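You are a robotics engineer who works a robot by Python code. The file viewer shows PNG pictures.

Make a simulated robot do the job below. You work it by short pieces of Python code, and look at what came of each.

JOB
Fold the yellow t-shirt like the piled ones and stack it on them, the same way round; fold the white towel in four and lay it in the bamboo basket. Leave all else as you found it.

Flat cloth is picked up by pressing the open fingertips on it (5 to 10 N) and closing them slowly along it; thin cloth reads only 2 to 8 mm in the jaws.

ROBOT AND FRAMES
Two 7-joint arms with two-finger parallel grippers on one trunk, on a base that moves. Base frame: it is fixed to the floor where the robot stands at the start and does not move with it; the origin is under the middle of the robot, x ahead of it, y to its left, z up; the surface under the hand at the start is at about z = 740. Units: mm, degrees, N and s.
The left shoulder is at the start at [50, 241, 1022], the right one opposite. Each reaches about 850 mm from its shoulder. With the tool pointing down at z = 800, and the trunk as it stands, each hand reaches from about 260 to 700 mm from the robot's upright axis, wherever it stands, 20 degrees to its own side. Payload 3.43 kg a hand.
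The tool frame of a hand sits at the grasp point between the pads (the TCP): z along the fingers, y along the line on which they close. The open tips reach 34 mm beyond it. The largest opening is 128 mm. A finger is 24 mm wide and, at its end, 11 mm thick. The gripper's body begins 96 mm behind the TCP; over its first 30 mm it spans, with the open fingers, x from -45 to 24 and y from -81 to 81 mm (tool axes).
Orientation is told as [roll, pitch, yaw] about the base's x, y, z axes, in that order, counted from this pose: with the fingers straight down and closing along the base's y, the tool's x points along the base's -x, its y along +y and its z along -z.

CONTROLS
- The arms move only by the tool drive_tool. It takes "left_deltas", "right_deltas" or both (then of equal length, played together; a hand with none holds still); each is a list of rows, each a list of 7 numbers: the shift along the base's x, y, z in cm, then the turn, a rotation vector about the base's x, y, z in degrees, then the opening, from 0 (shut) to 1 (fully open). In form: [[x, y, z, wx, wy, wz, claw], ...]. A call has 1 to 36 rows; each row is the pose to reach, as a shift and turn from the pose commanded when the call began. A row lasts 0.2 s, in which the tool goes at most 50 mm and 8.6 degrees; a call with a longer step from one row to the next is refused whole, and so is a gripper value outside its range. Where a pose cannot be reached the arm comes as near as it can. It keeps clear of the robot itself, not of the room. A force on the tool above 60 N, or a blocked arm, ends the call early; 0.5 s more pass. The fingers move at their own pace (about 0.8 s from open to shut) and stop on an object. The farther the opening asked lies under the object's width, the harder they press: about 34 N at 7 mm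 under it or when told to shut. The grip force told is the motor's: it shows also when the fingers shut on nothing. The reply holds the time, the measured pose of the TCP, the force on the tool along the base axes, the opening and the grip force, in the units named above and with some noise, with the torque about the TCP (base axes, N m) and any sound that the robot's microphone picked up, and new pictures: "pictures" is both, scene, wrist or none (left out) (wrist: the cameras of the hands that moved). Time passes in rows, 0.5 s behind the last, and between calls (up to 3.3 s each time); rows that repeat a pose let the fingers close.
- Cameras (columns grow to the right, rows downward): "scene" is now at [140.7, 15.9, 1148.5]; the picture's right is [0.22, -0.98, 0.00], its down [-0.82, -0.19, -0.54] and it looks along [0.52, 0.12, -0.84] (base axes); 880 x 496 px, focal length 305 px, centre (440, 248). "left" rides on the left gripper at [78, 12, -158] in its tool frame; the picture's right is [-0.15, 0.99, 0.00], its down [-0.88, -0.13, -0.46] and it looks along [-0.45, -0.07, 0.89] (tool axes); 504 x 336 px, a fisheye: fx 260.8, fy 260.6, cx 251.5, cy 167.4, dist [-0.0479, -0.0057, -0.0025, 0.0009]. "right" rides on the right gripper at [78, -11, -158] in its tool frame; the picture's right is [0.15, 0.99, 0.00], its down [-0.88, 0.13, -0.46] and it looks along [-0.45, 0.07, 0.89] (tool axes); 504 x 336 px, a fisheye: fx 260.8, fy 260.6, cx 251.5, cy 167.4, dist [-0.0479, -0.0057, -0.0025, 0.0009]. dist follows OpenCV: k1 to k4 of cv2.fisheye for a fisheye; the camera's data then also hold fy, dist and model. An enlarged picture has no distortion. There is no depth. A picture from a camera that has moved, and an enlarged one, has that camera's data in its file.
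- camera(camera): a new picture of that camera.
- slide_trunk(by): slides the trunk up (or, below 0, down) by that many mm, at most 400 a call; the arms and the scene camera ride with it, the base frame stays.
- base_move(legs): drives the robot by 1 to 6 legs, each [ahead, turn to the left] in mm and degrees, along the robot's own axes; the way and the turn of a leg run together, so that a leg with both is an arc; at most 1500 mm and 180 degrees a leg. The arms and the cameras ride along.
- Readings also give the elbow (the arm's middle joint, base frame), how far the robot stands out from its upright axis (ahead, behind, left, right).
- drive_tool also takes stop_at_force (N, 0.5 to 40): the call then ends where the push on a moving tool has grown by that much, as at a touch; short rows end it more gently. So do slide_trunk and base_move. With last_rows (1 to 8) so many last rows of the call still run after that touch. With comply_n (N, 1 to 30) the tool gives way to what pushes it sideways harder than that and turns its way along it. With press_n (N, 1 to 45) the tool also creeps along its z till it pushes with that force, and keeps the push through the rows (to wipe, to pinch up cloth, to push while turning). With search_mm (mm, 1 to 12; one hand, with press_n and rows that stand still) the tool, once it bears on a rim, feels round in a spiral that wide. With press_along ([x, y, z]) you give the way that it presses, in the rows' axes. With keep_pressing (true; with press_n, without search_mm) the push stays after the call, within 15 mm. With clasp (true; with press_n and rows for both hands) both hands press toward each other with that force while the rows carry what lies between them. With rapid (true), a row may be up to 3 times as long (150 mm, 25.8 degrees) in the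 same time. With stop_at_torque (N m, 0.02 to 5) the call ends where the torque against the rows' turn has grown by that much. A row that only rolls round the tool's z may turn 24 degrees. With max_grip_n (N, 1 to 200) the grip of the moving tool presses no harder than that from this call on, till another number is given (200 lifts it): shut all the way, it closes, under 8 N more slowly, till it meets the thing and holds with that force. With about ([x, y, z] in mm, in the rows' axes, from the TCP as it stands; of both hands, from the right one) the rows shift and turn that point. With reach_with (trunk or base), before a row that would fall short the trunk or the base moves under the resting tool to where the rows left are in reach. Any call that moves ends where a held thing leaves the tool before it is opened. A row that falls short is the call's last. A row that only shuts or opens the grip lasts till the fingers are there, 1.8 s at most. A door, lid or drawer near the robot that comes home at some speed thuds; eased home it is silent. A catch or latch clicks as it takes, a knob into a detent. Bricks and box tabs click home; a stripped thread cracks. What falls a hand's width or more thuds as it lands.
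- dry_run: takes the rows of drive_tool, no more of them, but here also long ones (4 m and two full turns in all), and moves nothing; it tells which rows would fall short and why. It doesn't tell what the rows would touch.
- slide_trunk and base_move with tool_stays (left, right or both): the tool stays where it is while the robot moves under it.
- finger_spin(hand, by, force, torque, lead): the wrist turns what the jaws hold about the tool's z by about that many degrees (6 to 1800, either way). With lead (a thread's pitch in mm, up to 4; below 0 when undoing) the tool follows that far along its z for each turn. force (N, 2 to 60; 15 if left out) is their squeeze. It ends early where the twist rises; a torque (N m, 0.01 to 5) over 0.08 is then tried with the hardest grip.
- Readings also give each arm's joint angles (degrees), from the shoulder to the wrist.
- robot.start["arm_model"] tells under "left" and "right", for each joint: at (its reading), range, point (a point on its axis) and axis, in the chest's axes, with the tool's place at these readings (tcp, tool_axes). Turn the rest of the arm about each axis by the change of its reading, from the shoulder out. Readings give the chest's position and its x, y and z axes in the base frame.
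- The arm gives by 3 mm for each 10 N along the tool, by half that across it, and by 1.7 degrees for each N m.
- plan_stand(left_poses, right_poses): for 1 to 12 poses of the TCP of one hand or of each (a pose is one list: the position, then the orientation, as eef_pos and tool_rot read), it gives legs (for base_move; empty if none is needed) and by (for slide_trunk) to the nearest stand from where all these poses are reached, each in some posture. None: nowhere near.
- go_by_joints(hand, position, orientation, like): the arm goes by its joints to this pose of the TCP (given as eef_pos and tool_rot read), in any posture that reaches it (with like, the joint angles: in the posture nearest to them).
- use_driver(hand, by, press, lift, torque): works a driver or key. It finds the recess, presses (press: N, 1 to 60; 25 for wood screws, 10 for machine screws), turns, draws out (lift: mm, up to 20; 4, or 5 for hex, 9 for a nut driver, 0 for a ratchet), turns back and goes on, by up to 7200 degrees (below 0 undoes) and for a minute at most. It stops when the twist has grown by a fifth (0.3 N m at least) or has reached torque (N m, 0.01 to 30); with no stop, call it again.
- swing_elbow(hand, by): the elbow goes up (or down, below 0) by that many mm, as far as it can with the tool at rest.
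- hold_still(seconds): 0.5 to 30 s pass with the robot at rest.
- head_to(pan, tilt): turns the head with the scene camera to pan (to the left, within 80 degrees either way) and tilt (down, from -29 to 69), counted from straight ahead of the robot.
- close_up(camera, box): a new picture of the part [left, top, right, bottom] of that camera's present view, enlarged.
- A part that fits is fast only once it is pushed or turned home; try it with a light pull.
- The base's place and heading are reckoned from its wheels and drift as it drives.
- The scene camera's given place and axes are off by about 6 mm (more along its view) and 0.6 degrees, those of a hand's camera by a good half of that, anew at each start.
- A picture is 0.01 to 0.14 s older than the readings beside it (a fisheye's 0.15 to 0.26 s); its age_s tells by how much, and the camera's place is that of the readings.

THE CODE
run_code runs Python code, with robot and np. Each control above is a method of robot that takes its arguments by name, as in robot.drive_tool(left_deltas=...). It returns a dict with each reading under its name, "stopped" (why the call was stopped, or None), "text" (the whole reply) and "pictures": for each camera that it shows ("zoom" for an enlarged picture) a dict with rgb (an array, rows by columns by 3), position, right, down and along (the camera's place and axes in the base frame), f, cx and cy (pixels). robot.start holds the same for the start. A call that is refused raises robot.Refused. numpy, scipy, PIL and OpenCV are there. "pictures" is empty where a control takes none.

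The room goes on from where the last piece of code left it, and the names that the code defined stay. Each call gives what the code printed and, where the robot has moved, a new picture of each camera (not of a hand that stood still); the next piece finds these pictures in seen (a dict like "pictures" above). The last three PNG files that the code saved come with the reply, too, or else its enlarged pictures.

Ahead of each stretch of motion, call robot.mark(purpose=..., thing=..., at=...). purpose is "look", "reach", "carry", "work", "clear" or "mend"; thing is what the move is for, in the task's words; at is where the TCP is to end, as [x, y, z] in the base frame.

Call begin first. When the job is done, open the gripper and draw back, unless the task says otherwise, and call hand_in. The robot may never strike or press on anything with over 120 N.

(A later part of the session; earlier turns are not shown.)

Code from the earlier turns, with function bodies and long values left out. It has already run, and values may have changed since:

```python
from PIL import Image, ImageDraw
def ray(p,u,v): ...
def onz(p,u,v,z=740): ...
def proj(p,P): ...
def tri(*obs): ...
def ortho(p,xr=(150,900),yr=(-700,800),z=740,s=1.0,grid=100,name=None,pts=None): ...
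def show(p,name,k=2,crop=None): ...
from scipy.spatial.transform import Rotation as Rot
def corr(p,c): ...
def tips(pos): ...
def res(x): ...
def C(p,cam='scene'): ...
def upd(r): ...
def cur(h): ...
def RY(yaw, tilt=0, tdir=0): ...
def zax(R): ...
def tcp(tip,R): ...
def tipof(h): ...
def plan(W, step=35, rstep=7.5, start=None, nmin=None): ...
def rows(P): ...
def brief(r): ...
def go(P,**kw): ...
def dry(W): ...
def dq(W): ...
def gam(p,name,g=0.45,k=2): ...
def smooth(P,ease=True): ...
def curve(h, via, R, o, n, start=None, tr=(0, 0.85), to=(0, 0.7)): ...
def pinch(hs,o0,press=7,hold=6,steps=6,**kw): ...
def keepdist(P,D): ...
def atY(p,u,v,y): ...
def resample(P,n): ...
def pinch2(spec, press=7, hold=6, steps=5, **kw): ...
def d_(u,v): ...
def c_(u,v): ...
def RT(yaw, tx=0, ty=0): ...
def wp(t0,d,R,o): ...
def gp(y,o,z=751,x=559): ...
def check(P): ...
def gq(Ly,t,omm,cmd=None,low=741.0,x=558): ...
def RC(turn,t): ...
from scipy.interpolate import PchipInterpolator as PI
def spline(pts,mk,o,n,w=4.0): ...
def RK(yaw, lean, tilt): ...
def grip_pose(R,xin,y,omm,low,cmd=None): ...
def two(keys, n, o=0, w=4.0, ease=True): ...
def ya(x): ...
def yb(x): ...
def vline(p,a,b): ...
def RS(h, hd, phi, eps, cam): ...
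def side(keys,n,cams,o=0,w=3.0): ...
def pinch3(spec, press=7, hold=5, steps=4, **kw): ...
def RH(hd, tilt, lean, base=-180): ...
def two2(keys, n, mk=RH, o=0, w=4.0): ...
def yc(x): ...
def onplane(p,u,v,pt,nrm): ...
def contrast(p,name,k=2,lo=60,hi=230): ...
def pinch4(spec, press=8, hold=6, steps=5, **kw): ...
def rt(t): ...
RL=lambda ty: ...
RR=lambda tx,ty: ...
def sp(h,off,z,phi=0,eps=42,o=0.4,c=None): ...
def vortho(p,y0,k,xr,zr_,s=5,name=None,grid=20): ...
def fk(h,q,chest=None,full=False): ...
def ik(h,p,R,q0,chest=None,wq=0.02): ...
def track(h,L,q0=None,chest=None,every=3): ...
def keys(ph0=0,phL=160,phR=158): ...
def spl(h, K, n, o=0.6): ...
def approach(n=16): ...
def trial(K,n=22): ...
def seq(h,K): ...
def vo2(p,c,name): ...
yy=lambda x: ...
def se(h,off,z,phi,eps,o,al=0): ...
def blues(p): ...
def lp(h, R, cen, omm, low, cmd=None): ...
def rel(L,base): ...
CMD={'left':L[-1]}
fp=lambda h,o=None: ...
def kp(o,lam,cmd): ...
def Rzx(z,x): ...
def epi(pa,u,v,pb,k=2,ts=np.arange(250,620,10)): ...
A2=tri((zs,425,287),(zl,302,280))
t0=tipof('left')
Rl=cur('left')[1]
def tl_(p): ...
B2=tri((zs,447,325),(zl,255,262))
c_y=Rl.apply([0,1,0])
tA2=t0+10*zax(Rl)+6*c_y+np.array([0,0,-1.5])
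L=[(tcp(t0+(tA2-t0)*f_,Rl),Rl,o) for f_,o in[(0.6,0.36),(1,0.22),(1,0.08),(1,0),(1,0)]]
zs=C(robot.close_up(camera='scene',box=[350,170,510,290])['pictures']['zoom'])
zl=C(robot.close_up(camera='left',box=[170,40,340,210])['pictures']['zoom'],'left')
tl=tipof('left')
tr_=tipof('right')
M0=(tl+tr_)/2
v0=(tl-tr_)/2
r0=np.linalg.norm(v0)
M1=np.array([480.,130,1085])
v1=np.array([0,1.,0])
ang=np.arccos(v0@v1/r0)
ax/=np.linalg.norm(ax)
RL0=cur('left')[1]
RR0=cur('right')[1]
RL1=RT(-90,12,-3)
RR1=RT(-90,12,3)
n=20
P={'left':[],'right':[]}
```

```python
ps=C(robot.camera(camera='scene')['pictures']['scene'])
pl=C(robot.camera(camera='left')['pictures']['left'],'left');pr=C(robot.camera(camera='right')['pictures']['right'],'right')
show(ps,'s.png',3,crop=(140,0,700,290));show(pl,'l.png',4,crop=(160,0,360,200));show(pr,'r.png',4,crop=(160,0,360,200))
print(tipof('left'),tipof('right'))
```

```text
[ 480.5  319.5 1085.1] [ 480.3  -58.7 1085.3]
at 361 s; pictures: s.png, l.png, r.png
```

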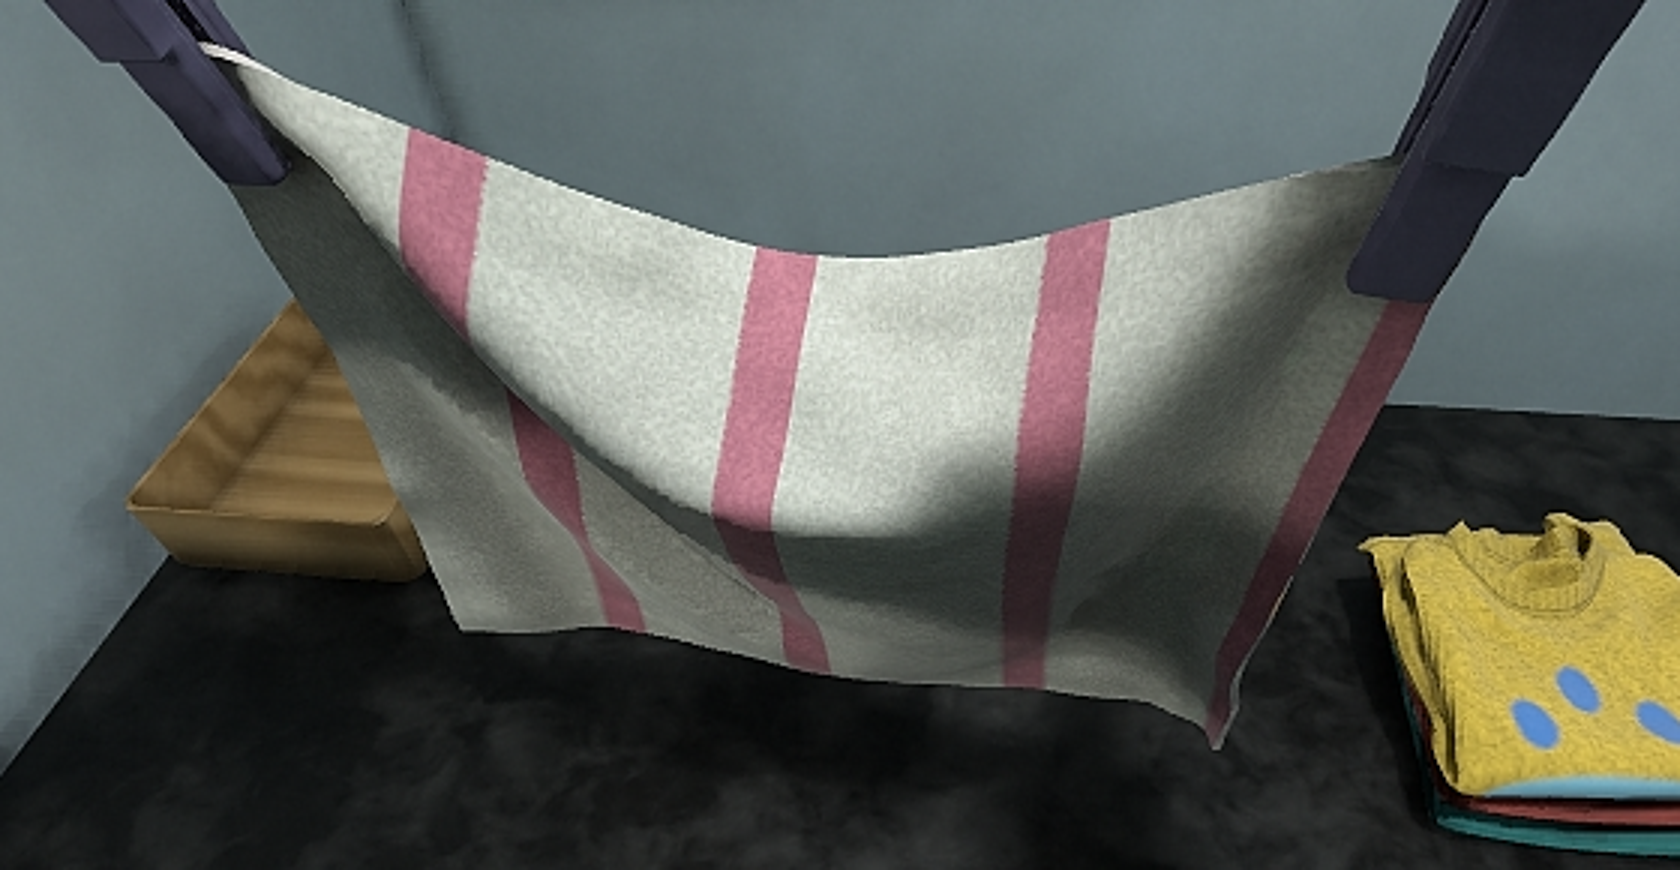

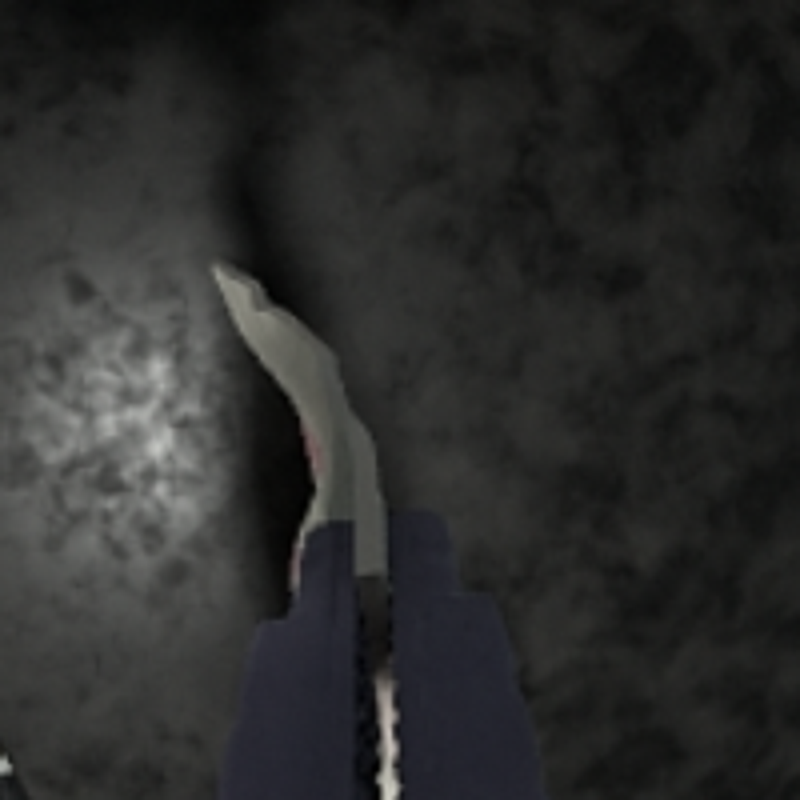

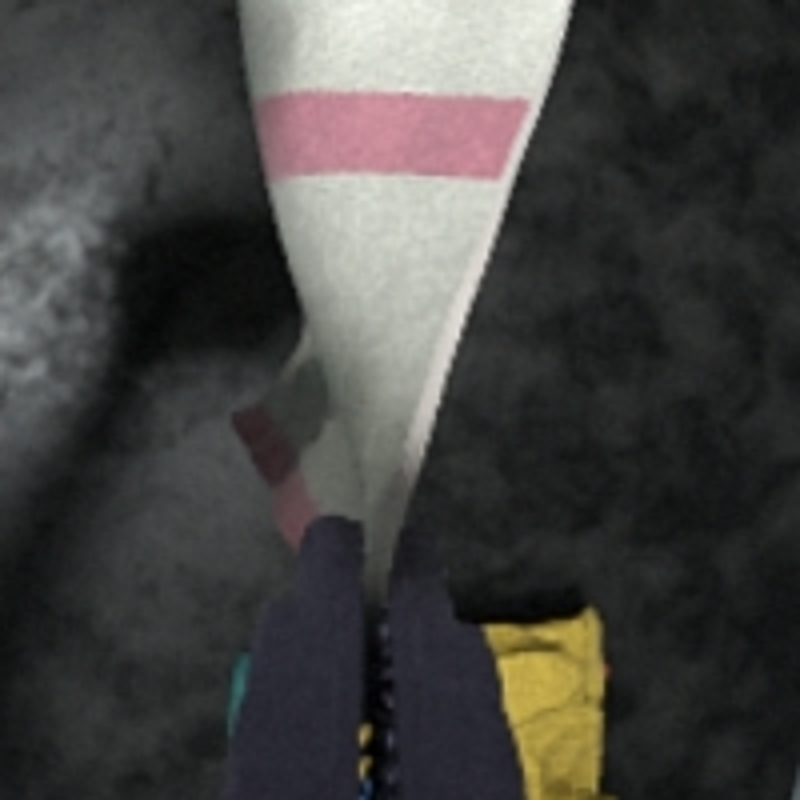

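```python
S=lambda a,b:(ps,140+(a+.5)/3-.5,(b+.5)/3-.5);Lq=lambda a,b:(pl,160+(a+.5)/4-.5,(b+.5)/4-.5);Rq=lambda a,b:(pr,160+(a+.5)/4-.5,(b+.5)/4-.5)
print('B',tri(S(461,630),Lq(215,265)));print('D',tri(S(1216,750),Rq(233,415)))
s3a=tri(S(1110,220),Rq(503,178));s3b=tri(S(1047,234),Rq(532,100));print(s3a,s3b)
def onx(o,x):
    a,d=ray(*o);return a+d*(x-a[0])/d[0]
top=[((215,47),474),((310,88),482),((410,128),490),((487,157),495),((620,205),500),((757,246),503),((818,255),504),((930,254),503),((1047,234),s3b[0][0]),((1110,220),s3a[0][0]),((1250,186),485),((1395,156),474)]
T=np.array([onx(S(*uv),x) for uv,x in top]);print(T.round(),np.linalg.norm(np.diff(T,axis=0),axis=1).sum())
print([onx(S(*uv),480).round() for uv in[(625,628),(810,668),(1022,686)]])
```

```text
B (array([471. , 356.7, 832.4]), [2.4, 2.4])
D (array([480. , -76.2, 824.8]), [1.2, 1.2])
(array([ 495. ,   25.4, 1083.9]), [1.4, 1.4]) (array([ 502.3,   44.8, 1073.5]), [1.9, 1.9])
[[ 474.  310. 1121.]
 [ 482.  290. 1108.]
 [ 490.  265. 1095.]
 [ 495.  243. 1085.]
 [ 500.  200. 1071.]
 [ 503.  151. 1059.]
 [ 504.  128. 1057.]
 [ 503.   87. 1063.]
 [ 502.   47. 1074.]
 [ 495.   27. 1084.]
 [ 485.  -11. 1102.]
 [ 474.  -44. 1118.]] 386.68138123945243
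[array([480., 256., 846.]), array([480., 149., 837.]), array([480.,  32., 853.])]
at 361 s; pictures: none, as the robot has not moved
```

```python
def tw(keys,n,o=0,w=2.0):
    # keys: x,z,yc,D,tilt,hd
    A=np.array(keys,float);dd=np.maximum(np.linalg.norm(np.diff(A[:,:2],axis=0),axis=1),w*np.abs(np.diff(A[:,4])));s=np.r_[0,np.cumsum(np.maximum(dd,1))];f=PI(s,A)
    P={'left':[],'right':[]}
    for k in range(1,n+1):
        t=k/n;e=0.6*t+0.4*(3*t*t-2*t**3);x,z,yc,D,ti,hd_=f(e*s[-1]);u=np.array([-np.sin(np.radians(hd_)),np.cos(np.radians(hd_)),0])
        for h,sg in(('left',1),('right',-1)):
            R=Rot.from_euler('z',hd_,degrees=True)*RT(-90,ti,-sg*1.0);P[h].append((tcp(np.array([x,yc,z])+sg*u*D/2,R),R,o))
    return P
F1=[(480,1085,130.4,378,12,0),(468,1052,130,398,8,0),(478,1022,130,406,5,0),(520,996,130,407,3,0),(572,958,130,407,2,0),(630,902,130,407,3,0),(688,832,130,407,8,0)]
P=tw(F1,20)
if check(P):
    robot.mark(purpose='work',thing='white towel',at=[float(v) for v in P['left'][-1][0]])
    r=go(P)
    zs=C(robot.close_up(camera='scene',box=[250,80,610,290])['pictures']['zoom']);Image.fromarray(zs['rgb']).save('z3.png')
    ortho(zs,xr=(400,800),yr=(-150,410),z=744,s=2,grid=50,name='o.png')
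```

```text
left 20 max step 21.6 max turn 2.7
right 20 max step 21.6 max turn 2.9
every row is in reach
stopped: None t 365.0
left [682.7, 334.0, 865.6] [7.8, -0.8, -90.0] F [-2.7, 1.5, 1.6] open 3.8 grip 9.2 elbow [361.0, 417.0, 1103.0] q [89.1, 38.2, -89.8, 57.3, 87.8, -81.7, -70.6]
right [682.8, -75.2, 865.1] [7.8, 1.0, -89.7] F [1.4, 0.3, 1.5] open 2.9 grip 33.6 elbow [410.0, -246.0, 1167.0] q [103.1, 4.0, -123.6, 50.2, -62.4, 68.2, -50.9]
left joints allow a turn about the tool's z of: [100.0, -240.0] | right joints allow a turn about the tool's z of: [230.0, -120.0] | robot x, y, heading: [55.5, 0.5, 0.0] | chest position: [54.9, -0.1, 1107.3] | stops so far: 1
at 365 s; pictures: scene, right, left, z3.png, o.png
```

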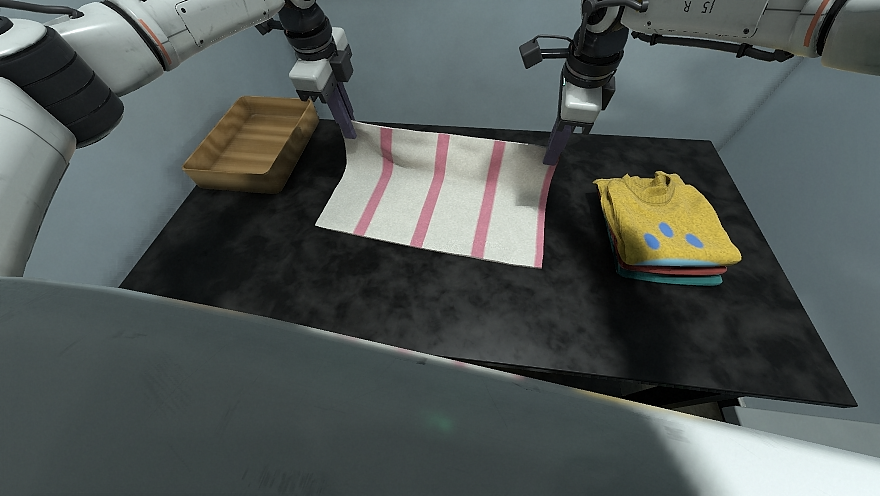

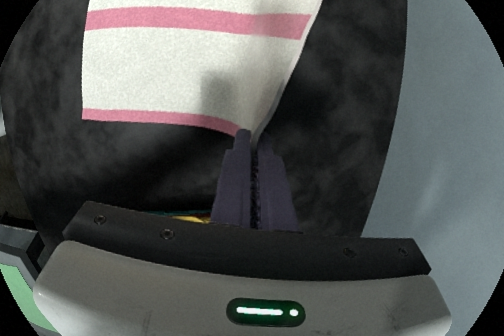

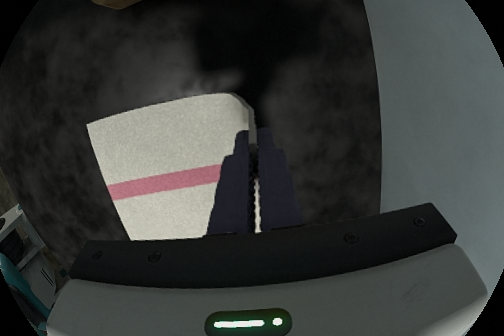

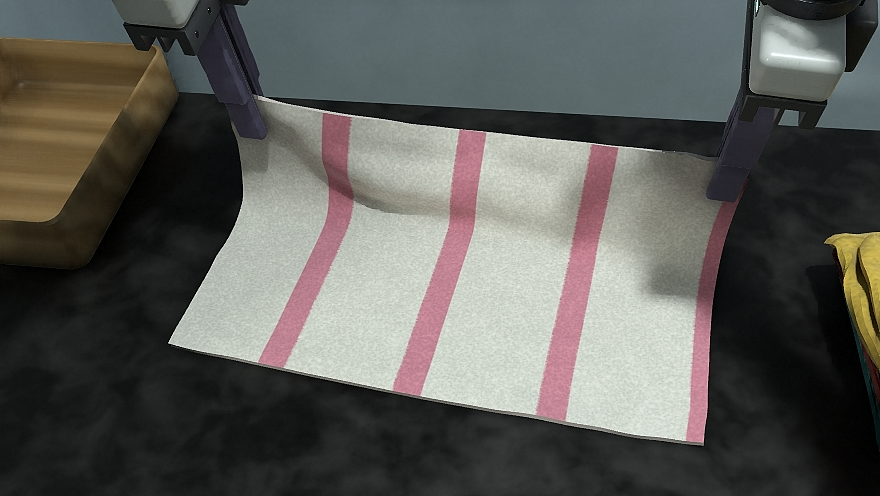

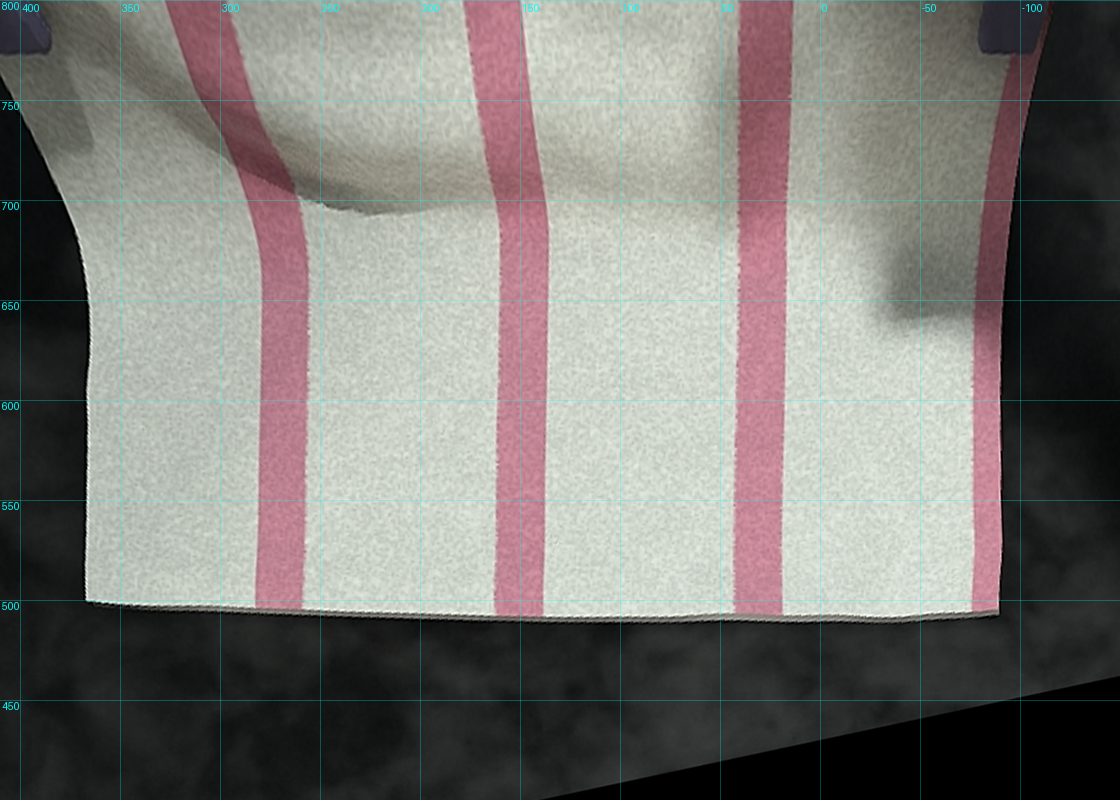

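```python
F2=[(688,832,130,407,8,0),(668,849,132,412,14,0),(622,855,135,415,24,0),(572,832,137,416,34,-0.3),(541,787,138,416,42,-0.5)]
P=tw(F2,13)
if check(P):
    robot.mark(purpose='work',thing='white towel',at=[float(v) for v in P['left'][-1][0]])
    r=go(P)
    zs=C(robot.close_up(camera='scene',box=[260,110,600,300])['pictures']['zoom']);Image.fromarray(zs['rgb']).save('z3.png')
    ortho(zs,xr=(440,720),yr=(-150,410),z=744,s=2,grid=50,name='o.png')
    pl=C(robot.camera(camera='left')['pictures']['left'],'left');show(pl,'l.png',2)
```

```text
left 13 max step 19.1 max turn 3.4
right 13 max step 19.7 max turn 3.4
every row is in reach
stopped: None t 369.1
left [520.5, 346.2, 812.1] [42.2, -1.1, -90.2] F [-2.9, 0.7, 2.0] open 3.8 grip 9.4 elbow [158.0, 547.0, 1087.0] q [71.5, 83.2, -97.0, 127.9, 30.9, -47.6, -20.1]
right [515.9, -68.9, 812.1] [42.0, 0.8, -90.5] F [1.3, 0.2, 1.6] open 2.9 grip 33.8 elbow [401.0, -286.0, 1192.0] q [108.5, 11.1, -133.2, 122.6, -138.8, 68.4, 41.7]
left joints allow a turn about the tool's z of: [150.0, -190.0] | right joints allow a turn about the tool's z of: [180.0, -230.0] | robot x, y, heading: [55.5, 0.5, 0.0] | chest position: [55.0, -0.0, 1107.3] | stops so far: 1
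at 369 s; pictures: scene, right, left, z3.png, o.png, l.png
```

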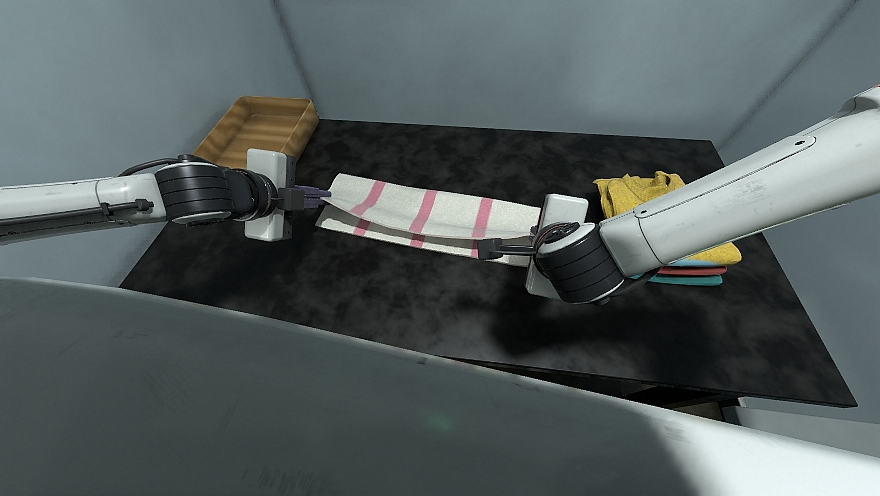

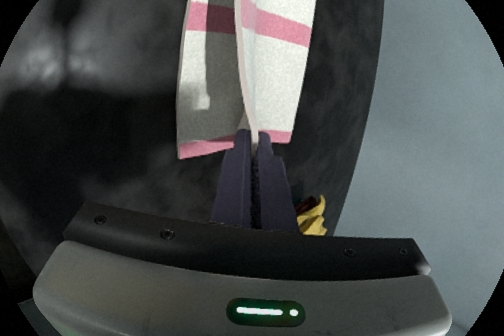

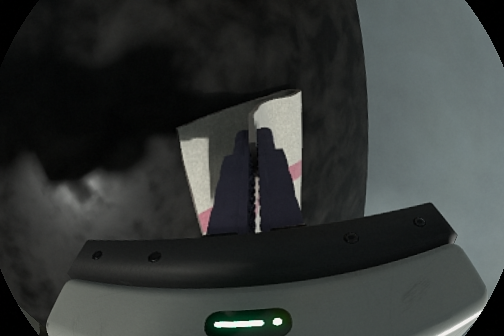

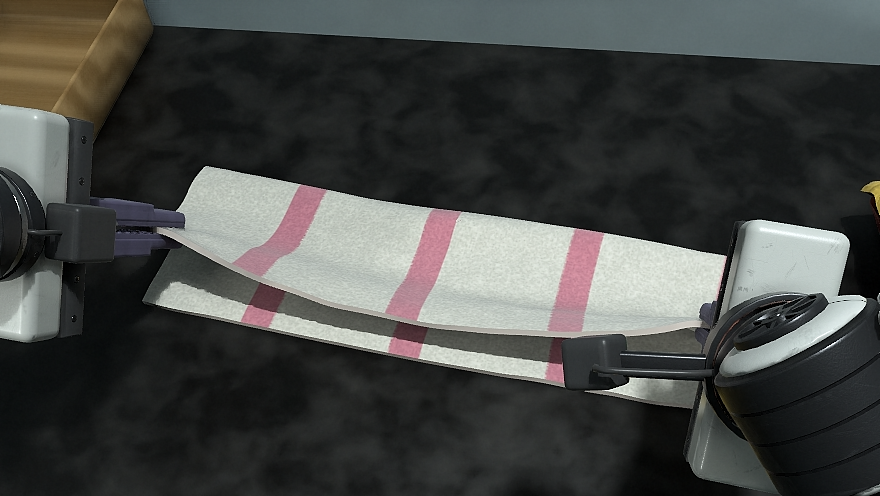

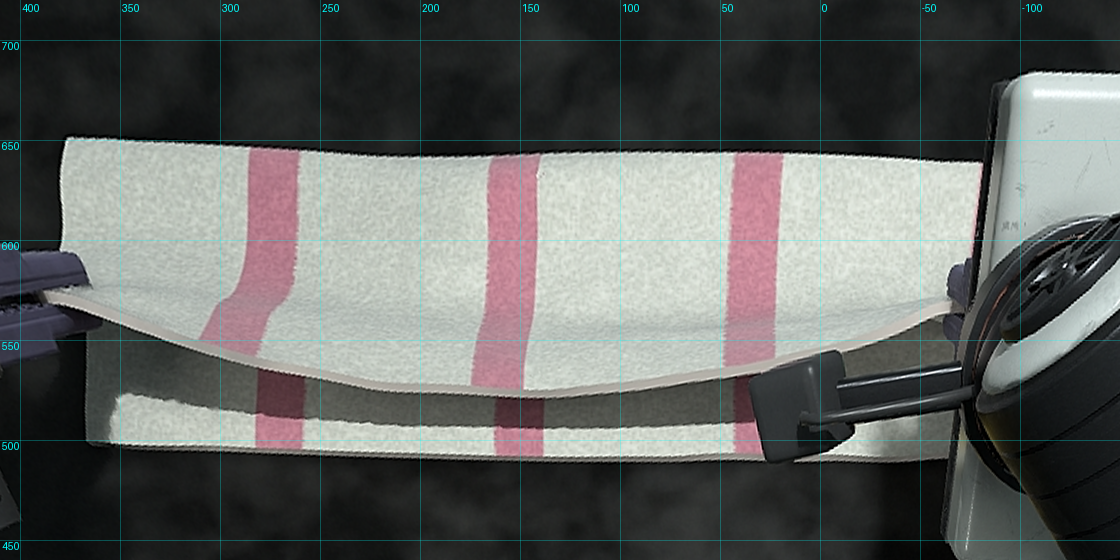

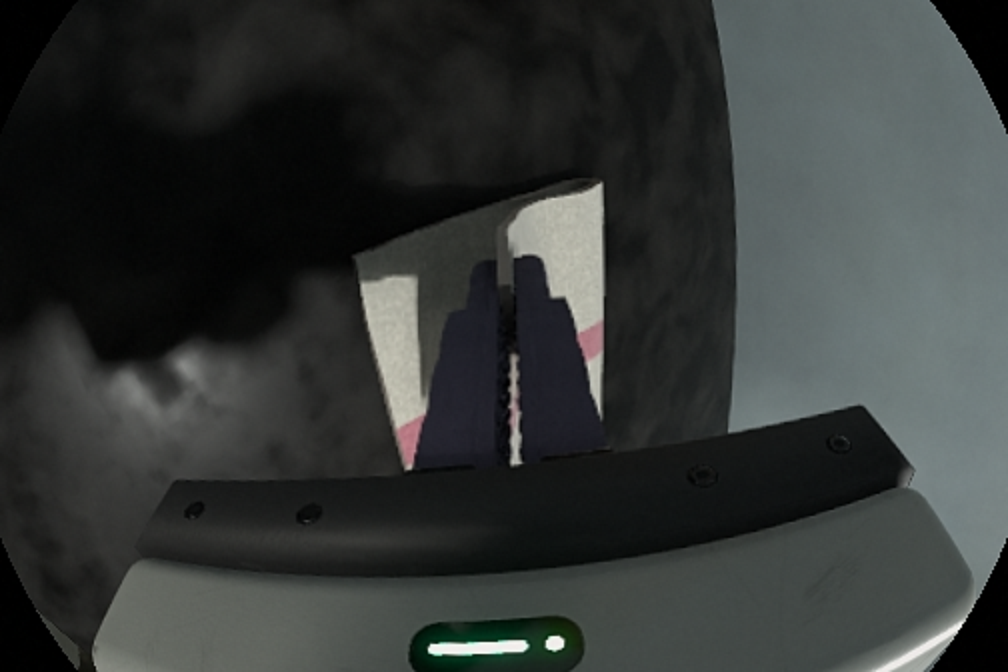

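```python
def fr(h,x,z,ti,o):
    y=346 if h=='left' else -70;dx=3.5 if h=='left' else -3.5
    R=RT(-90.3,ti,-1 if h=='left' else 1);return (tcp((x+dx,y,z),R),R,o)
ks=[(537,775,43,0),(534,764,44,0),(533,761,44,0.10),(530,762,44,0.16),(521,763,44,0.17),(508,763,44,0.17),(494,765,44,0.17),(482,775,43,0.17),(474,800,40,0.17)]
P={h:[fr(h,*k) for k in ks] for h in('left','right')}
RP=RT(0,0,7.5);gP=tcp((563,-64,805),RP)
P['left']+=curve('left',[(470,300,900),(540,40,900),gP],RP,0.43,17,start=P['left'][-1])
RRp=RT(-90,12,25);gR=tcp((440,-290,900),RRp)
P['right']+=curve('right',[(430,-120,890),gR],RRp,0.17,10,start=P['right'][-1]);P['right']+=[P['right'][-1]]*7
if check(P):
    robot.mark(purpose='work',thing='white towel',at=[float(v) for v in P['left'][2][0]])
    r=go({h:P[h][:9] for h in P})
    zs=C(robot.close_up(camera='scene',box=[260,110,600,300])['pictures']['zoom']);Image.fromarray(zs['rgb']).save('z3.png')
    ortho(zs,xr=(440,720),yr=(-150,410),z=747,s=2,grid=50,name='o.png')
    pl=C(robot.camera(camera='left')['pictures']['left'],'left');pr=C(robot.camera(camera='right')['pictures']['right'],'right')
```

```text
left 26 max step 32.3 max turn 6.5
right 26 max step 31.7 max turn 4.3
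every row is in reach
stopped: None t 371.6
left [455.4, 346.8, 826.4] [39.7, -0.7, -90.3] F [-1.7, 1.4, 1.1] open 20.7 grip 0.1 elbow [105.0, 552.0, 1106.0] q [67.7, 93.6, -94.1, 139.7, 31.9, -50.1, -21.5]
right [449.1, -70.5, 826.2] [40.1, 1.6, -90.3] F [2.4, -0.5, -0.4] open 20.9 grip 0.0 elbow [400.0, -286.0, 1194.0] q [108.7, 11.2, -129.2, 134.5, -137.0, 77.3, 47.5]
left joints allow a turn about the tool's z of: [150.0, -190.0] | right joints allow a turn about the tool's z of: [170.0, -100.0] | robot x, y, heading: [55.5, 0.5, 0.0] | chest position: [55.2, 0.1, 1107.3] | stops so far: 1
at 372 s; pictures: scene, right, left, z3.png, o.png
```

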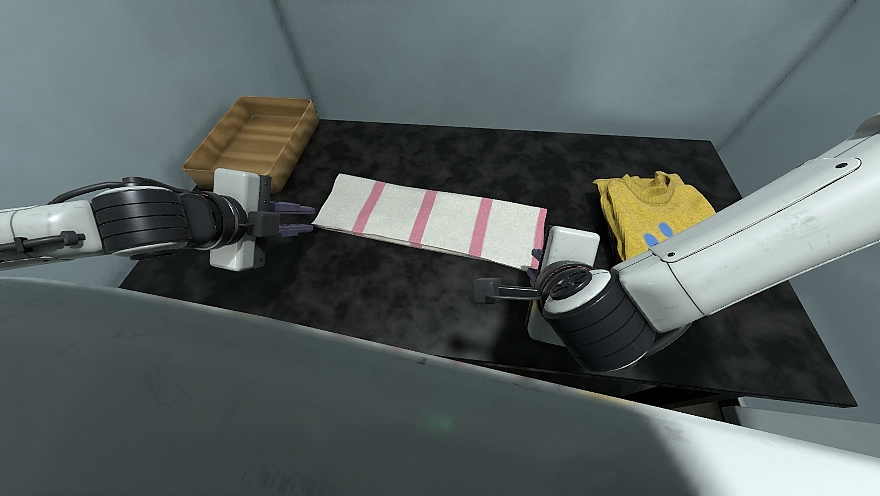

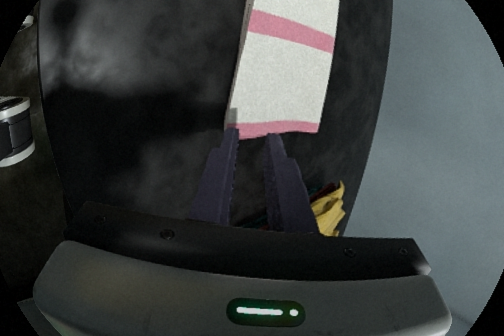

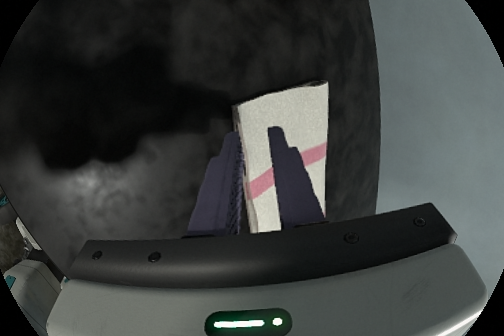

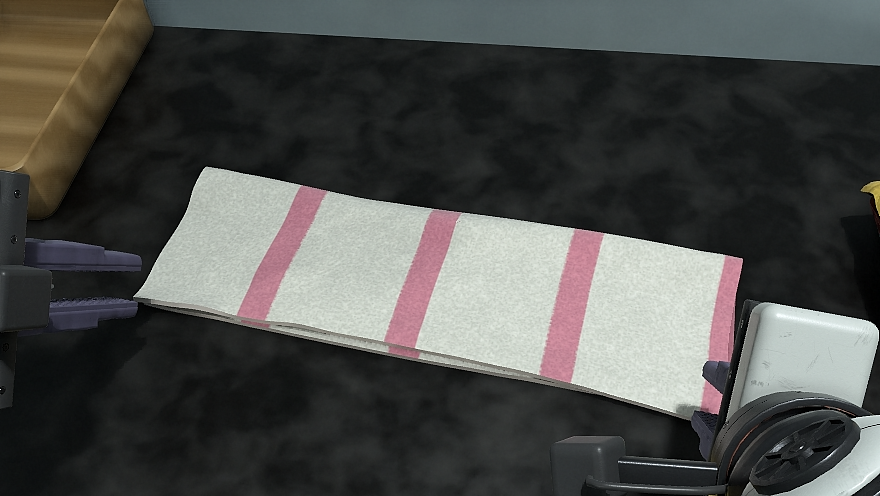

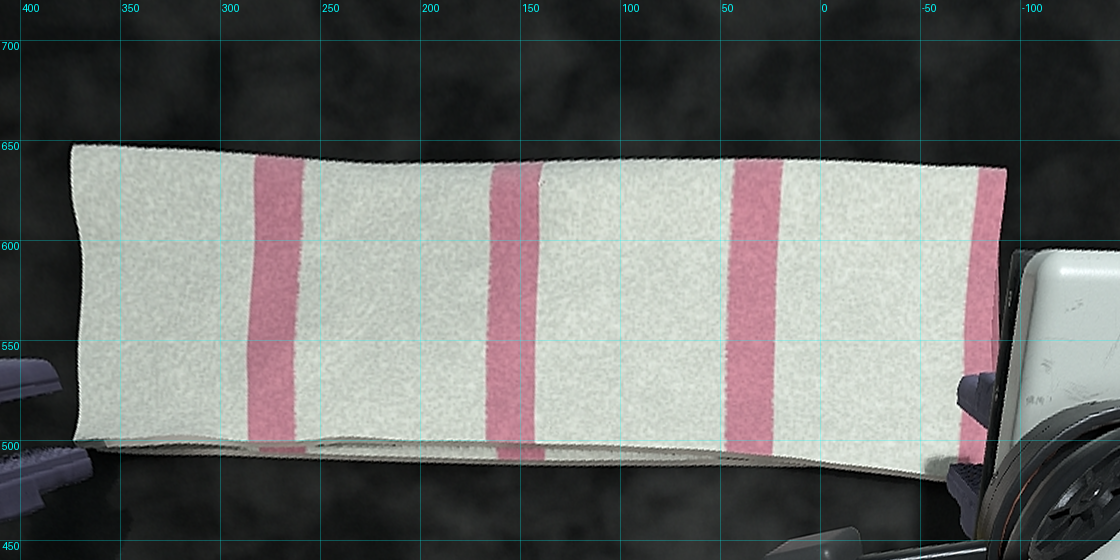

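```python
RP=RT(0,0,7.5);gP=tcp((557,-63,790),RP)
P={'left':curve('left',[(470,300,900),(545,-20,900),gP],RP,0.44,17)}
RRp=RT(-90,12,25);gR=tcp((430,-310,900),RRp)
P['right']=curve('right',[(430,-130,890),gR],RRp,0.17,10);P['right']+=[P['right'][-1]]*7
if check(P):
    robot.mark(purpose='reach',thing='white towel',at=[557.,-67.,780.])
    r=go(P)
    pl=C(robot.camera(camera='left')['pictures']['left'],'left')
    ortho(pl,xr=(440,680),yr=(-150,90),z=747,s=3.5,grid=20,name='ol.png',pts=fp('left'))
```

```text
left 17 max step 32.6 max turn 6.5
right 17 max step 33.9 max turn 4.3
every row is in reach
stopped: None t 375.4
left [557.0, -67.2, 823.7] [7.7, -0.2, -0.1] F [-1.3, 1.3, 0.1] open 56.8 grip 0.2 elbow [401.0, 159.0, 1063.1] q [81.3, -11.8, -85.4, 51.2, 75.7, -96.4, 62.4]
right [423.0, -324.4, 930.4] [11.8, 24.6, -90.2] F [1.4, -0.5, 2.6] open 20.9 grip 0.0 elbow [107.0, -552.0, 1096.0] q [127.0, 94.1, -118.6, 123.2, -72.6, 75.5, -58.0]
left joints allow a turn about the tool's z of: [230.0, -110.0] | right joints allow a turn about the tool's z of: [230.0, -110.0] | robot x, y, heading: [55.5, 0.5, 0.0] | chest position: [55.0, 0.1, 1106.5] | stops so far: 1
at 375 s; pictures: scene, right, left, ol.png
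```

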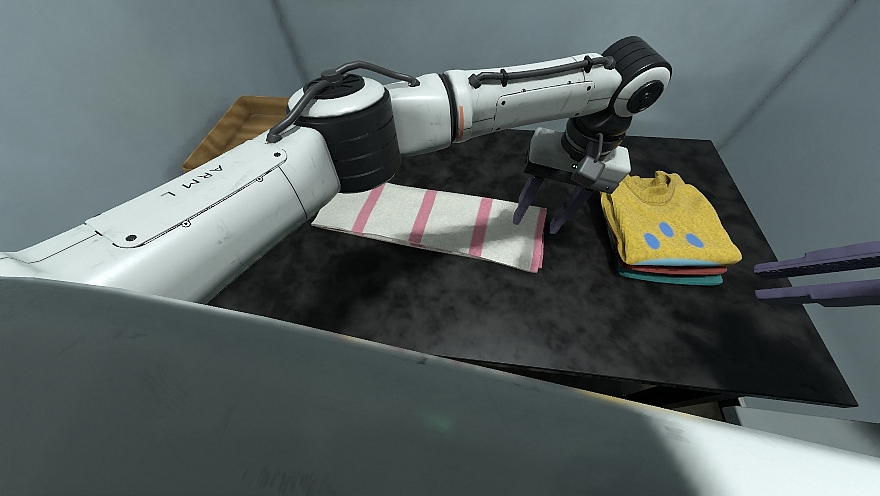

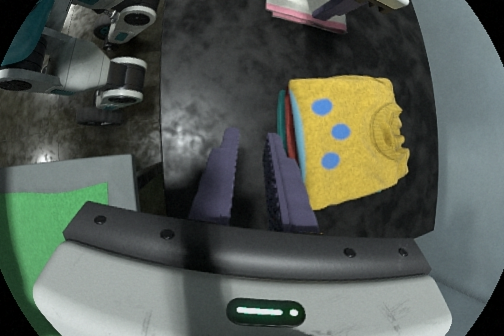

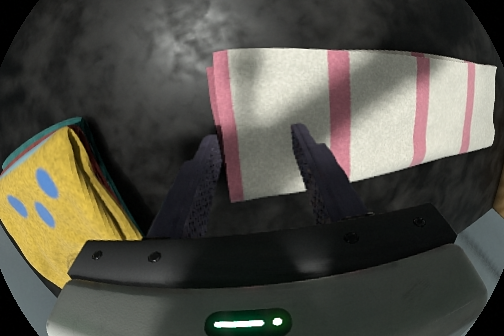

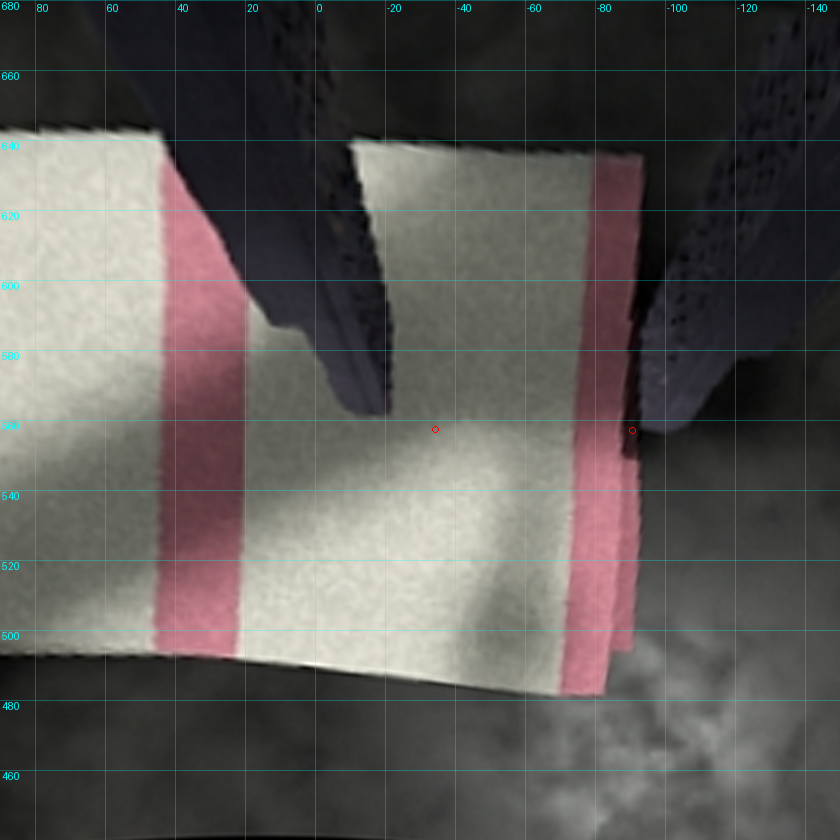

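```python
def kpin(inner,hdg,yaw,o,lam,cmd):
    # 'inner': the pinning finger's pad edge; hdg: heading from the outer finger to it
    hv=np.array([np.cos(np.radians(hdg)),np.sin(np.radians(hdg)),0])
    R=RY(yaw,lam,hdg);c=hv*np.cos(np.radians(lam))+np.array([0,0,np.sin(np.radians(lam))])
    return (tcp(np.array(inner,float)-c*o/2,R),R,cmd/128)
inn=np.array([561.,-37,746.3])
up=lambda z:inn+np.array([0,0,z])
L=[kpin(up(z),90,0,58,5.6,58) for z in(32,16,6,1,0,0)]
L2=[kpin(inn,90,0,o,lam,c) for o,lam,c in[(58,5.6,50),(52,6,41),(43,6.6,32),(34,7.4,23),(25,8.3,14),(17,9,0),(13,9,0),(13,9,0)]]
P={'left':L+L2}
if check(P):
    base=cur('left')
    r=go({'left':L});print(tipof('left'))
    Fz=r['left_wrist_force'][2]
    if 4<Fz<16:
        r=upd(robot.drive_tool(left_deltas=rel(L2,L[-1])));brief(r);CMD['left']=L2[-1]
    zs=C(robot.close_up(camera='scene',box=[470,180,610,290])['pictures']['zoom']);Image.fromarray(zs['rgb']).save('z3.png')
    zl=C(robot.close_up(camera='left',box=[170,20,370,220])['pictures']['zoom'],'left');Image.fromarray(zl['rgb']).save('z1.png')
```

```text
left 14 max step 16.0 max turn 2.1
every row is in reach
stopped: None t 376.6
left [560.8, -68.9, 778.2] [5.5, 0.1, -0.1] F [-2.0, 1.3, 5.1] open 56.8 grip 0.2 elbow [397.0, 159.0, 1042.0] q [77.4, -11.7, -88.0, 48.4, 75.1, -90.1, 60.5]
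right [423.0, -324.4, 930.4] [11.9, 24.7, -90.2] F [1.7, -0.2, 2.8] open 20.9 grip 0.2 elbow [107.0, -552.0, 1097.0] q [126.9, 94.1, -118.7, 123.3, -72.6, 75.4, -58.1]
left joints allow a turn about the tool's z of: [230.0, -110.0] | robot x, y, heading: [55.5, 0.5, 0.0] | chest position: [54.9, 0.1, 1107.3] | stops so far: 1
[560.7 -65.6 744.4]
stopped: None t 379.6
left [561.2, -48.7, 780.7] [9.2, -0.1, -0.2] F [-2.2, 0.5, 7.5] open 10.3 grip 30.6 elbow [400.0, 166.0, 1044.0] q [77.9, -10.4, -89.0, 50.3, 74.2, -92.8, 61.0]
right [422.7, -324.4, 930.5] [11.9, 24.7, -90.2] F [1.8, 0.0, 2.8] open 20.9 grip 0.0 elbow [107.0, -552.0, 1097.0] q [126.9, 94.1, -118.7, 123.2, -72.6, 75.4, -58.1]
left joints allow a turn about the tool's z of: [230.0, -110.0] | robot x, y, heading: [55.5, 0.5, 0.0] | chest position: [54.6, 0.1, 1107.2] | stops so far: 1
at 380 s; pictures: scene, left, z3.png, z1.png
```

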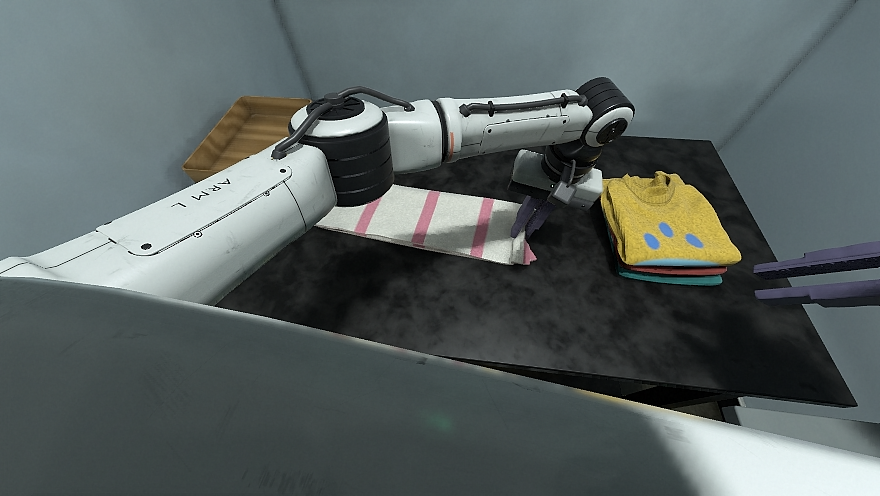

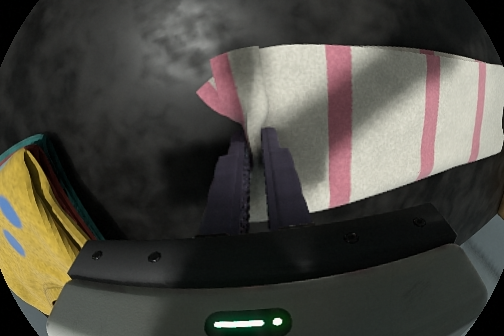

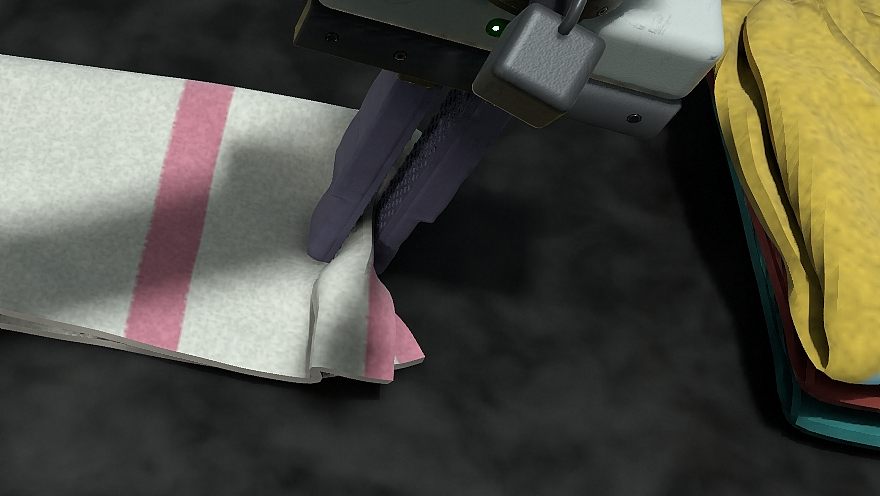

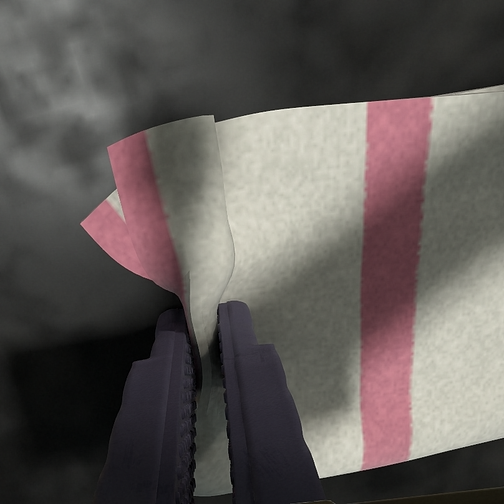

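```python
t0=tipof('left')
K=[(t0[0],t0[1],t0[2],9,0),(561,-30,790,12,0),(562,14,843,12,0),(564,75,884,4,0),(566,143,899,-8,0),(568,214,881,-20,-0.5),(569,272,838,-31,-1),(570,303,797,-37,-1.5)]
L=spline(K,lambda ty,yw:RT(yw,0,ty),0,22,w=1.0)
P={'left':L}
if check(P):
    robot.mark(purpose='work',thing='white towel',at=[570.,338.,795.])
    r=upd(robot.drive_tool(left_deltas=rel(L,CMD['left'])));brief(r);CMD['left']=L[-1]
    zs=C(robot.close_up(camera='scene',box=[270,110,470,280])['pictures']['zoom']);Image.fromarray(zs['rgb']).save('z3.png')
    pl=C(robot.camera(camera='left')['pictures']['left'],'left');show(pl,'l.png',2)
    ortho(zs,xr=(440,720),yr=(90,420),z=752,s=3,grid=50,name='o.png')
```

```text
left 22 max step 28.3 max turn 4.6
every row is in reach
stopped: None t 384.5
left [569.9, 323.4, 823.4] [-37.0, -0.7, -1.0] F [-0.2, 2.3, 0.9] open 8.2 grip 23.2 elbow [271.0, 492.0, 1029.0] q [62.3, 57.2, -63.0, 69.2, 112.1, -82.9, 4.4]
right [423.0, -324.5, 930.3] [11.8, 24.7, -90.2] F [2.2, 0.0, 3.2] open 20.9 grip 0.1 elbow [107.0, -552.0, 1095.9] q [127.0, 94.1, -118.6, 123.2, -72.5, 75.6, -58.0]
left joints allow a turn about the tool's z of: [170.0, -170.0] | robot x, y, heading: [55.5, 0.5, 0.0] | chest position: [55.0, 0.0, 1106.2] | stops so far: 1
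at 385 s; pictures: scene, left, z3.png, l.png, o.png
```

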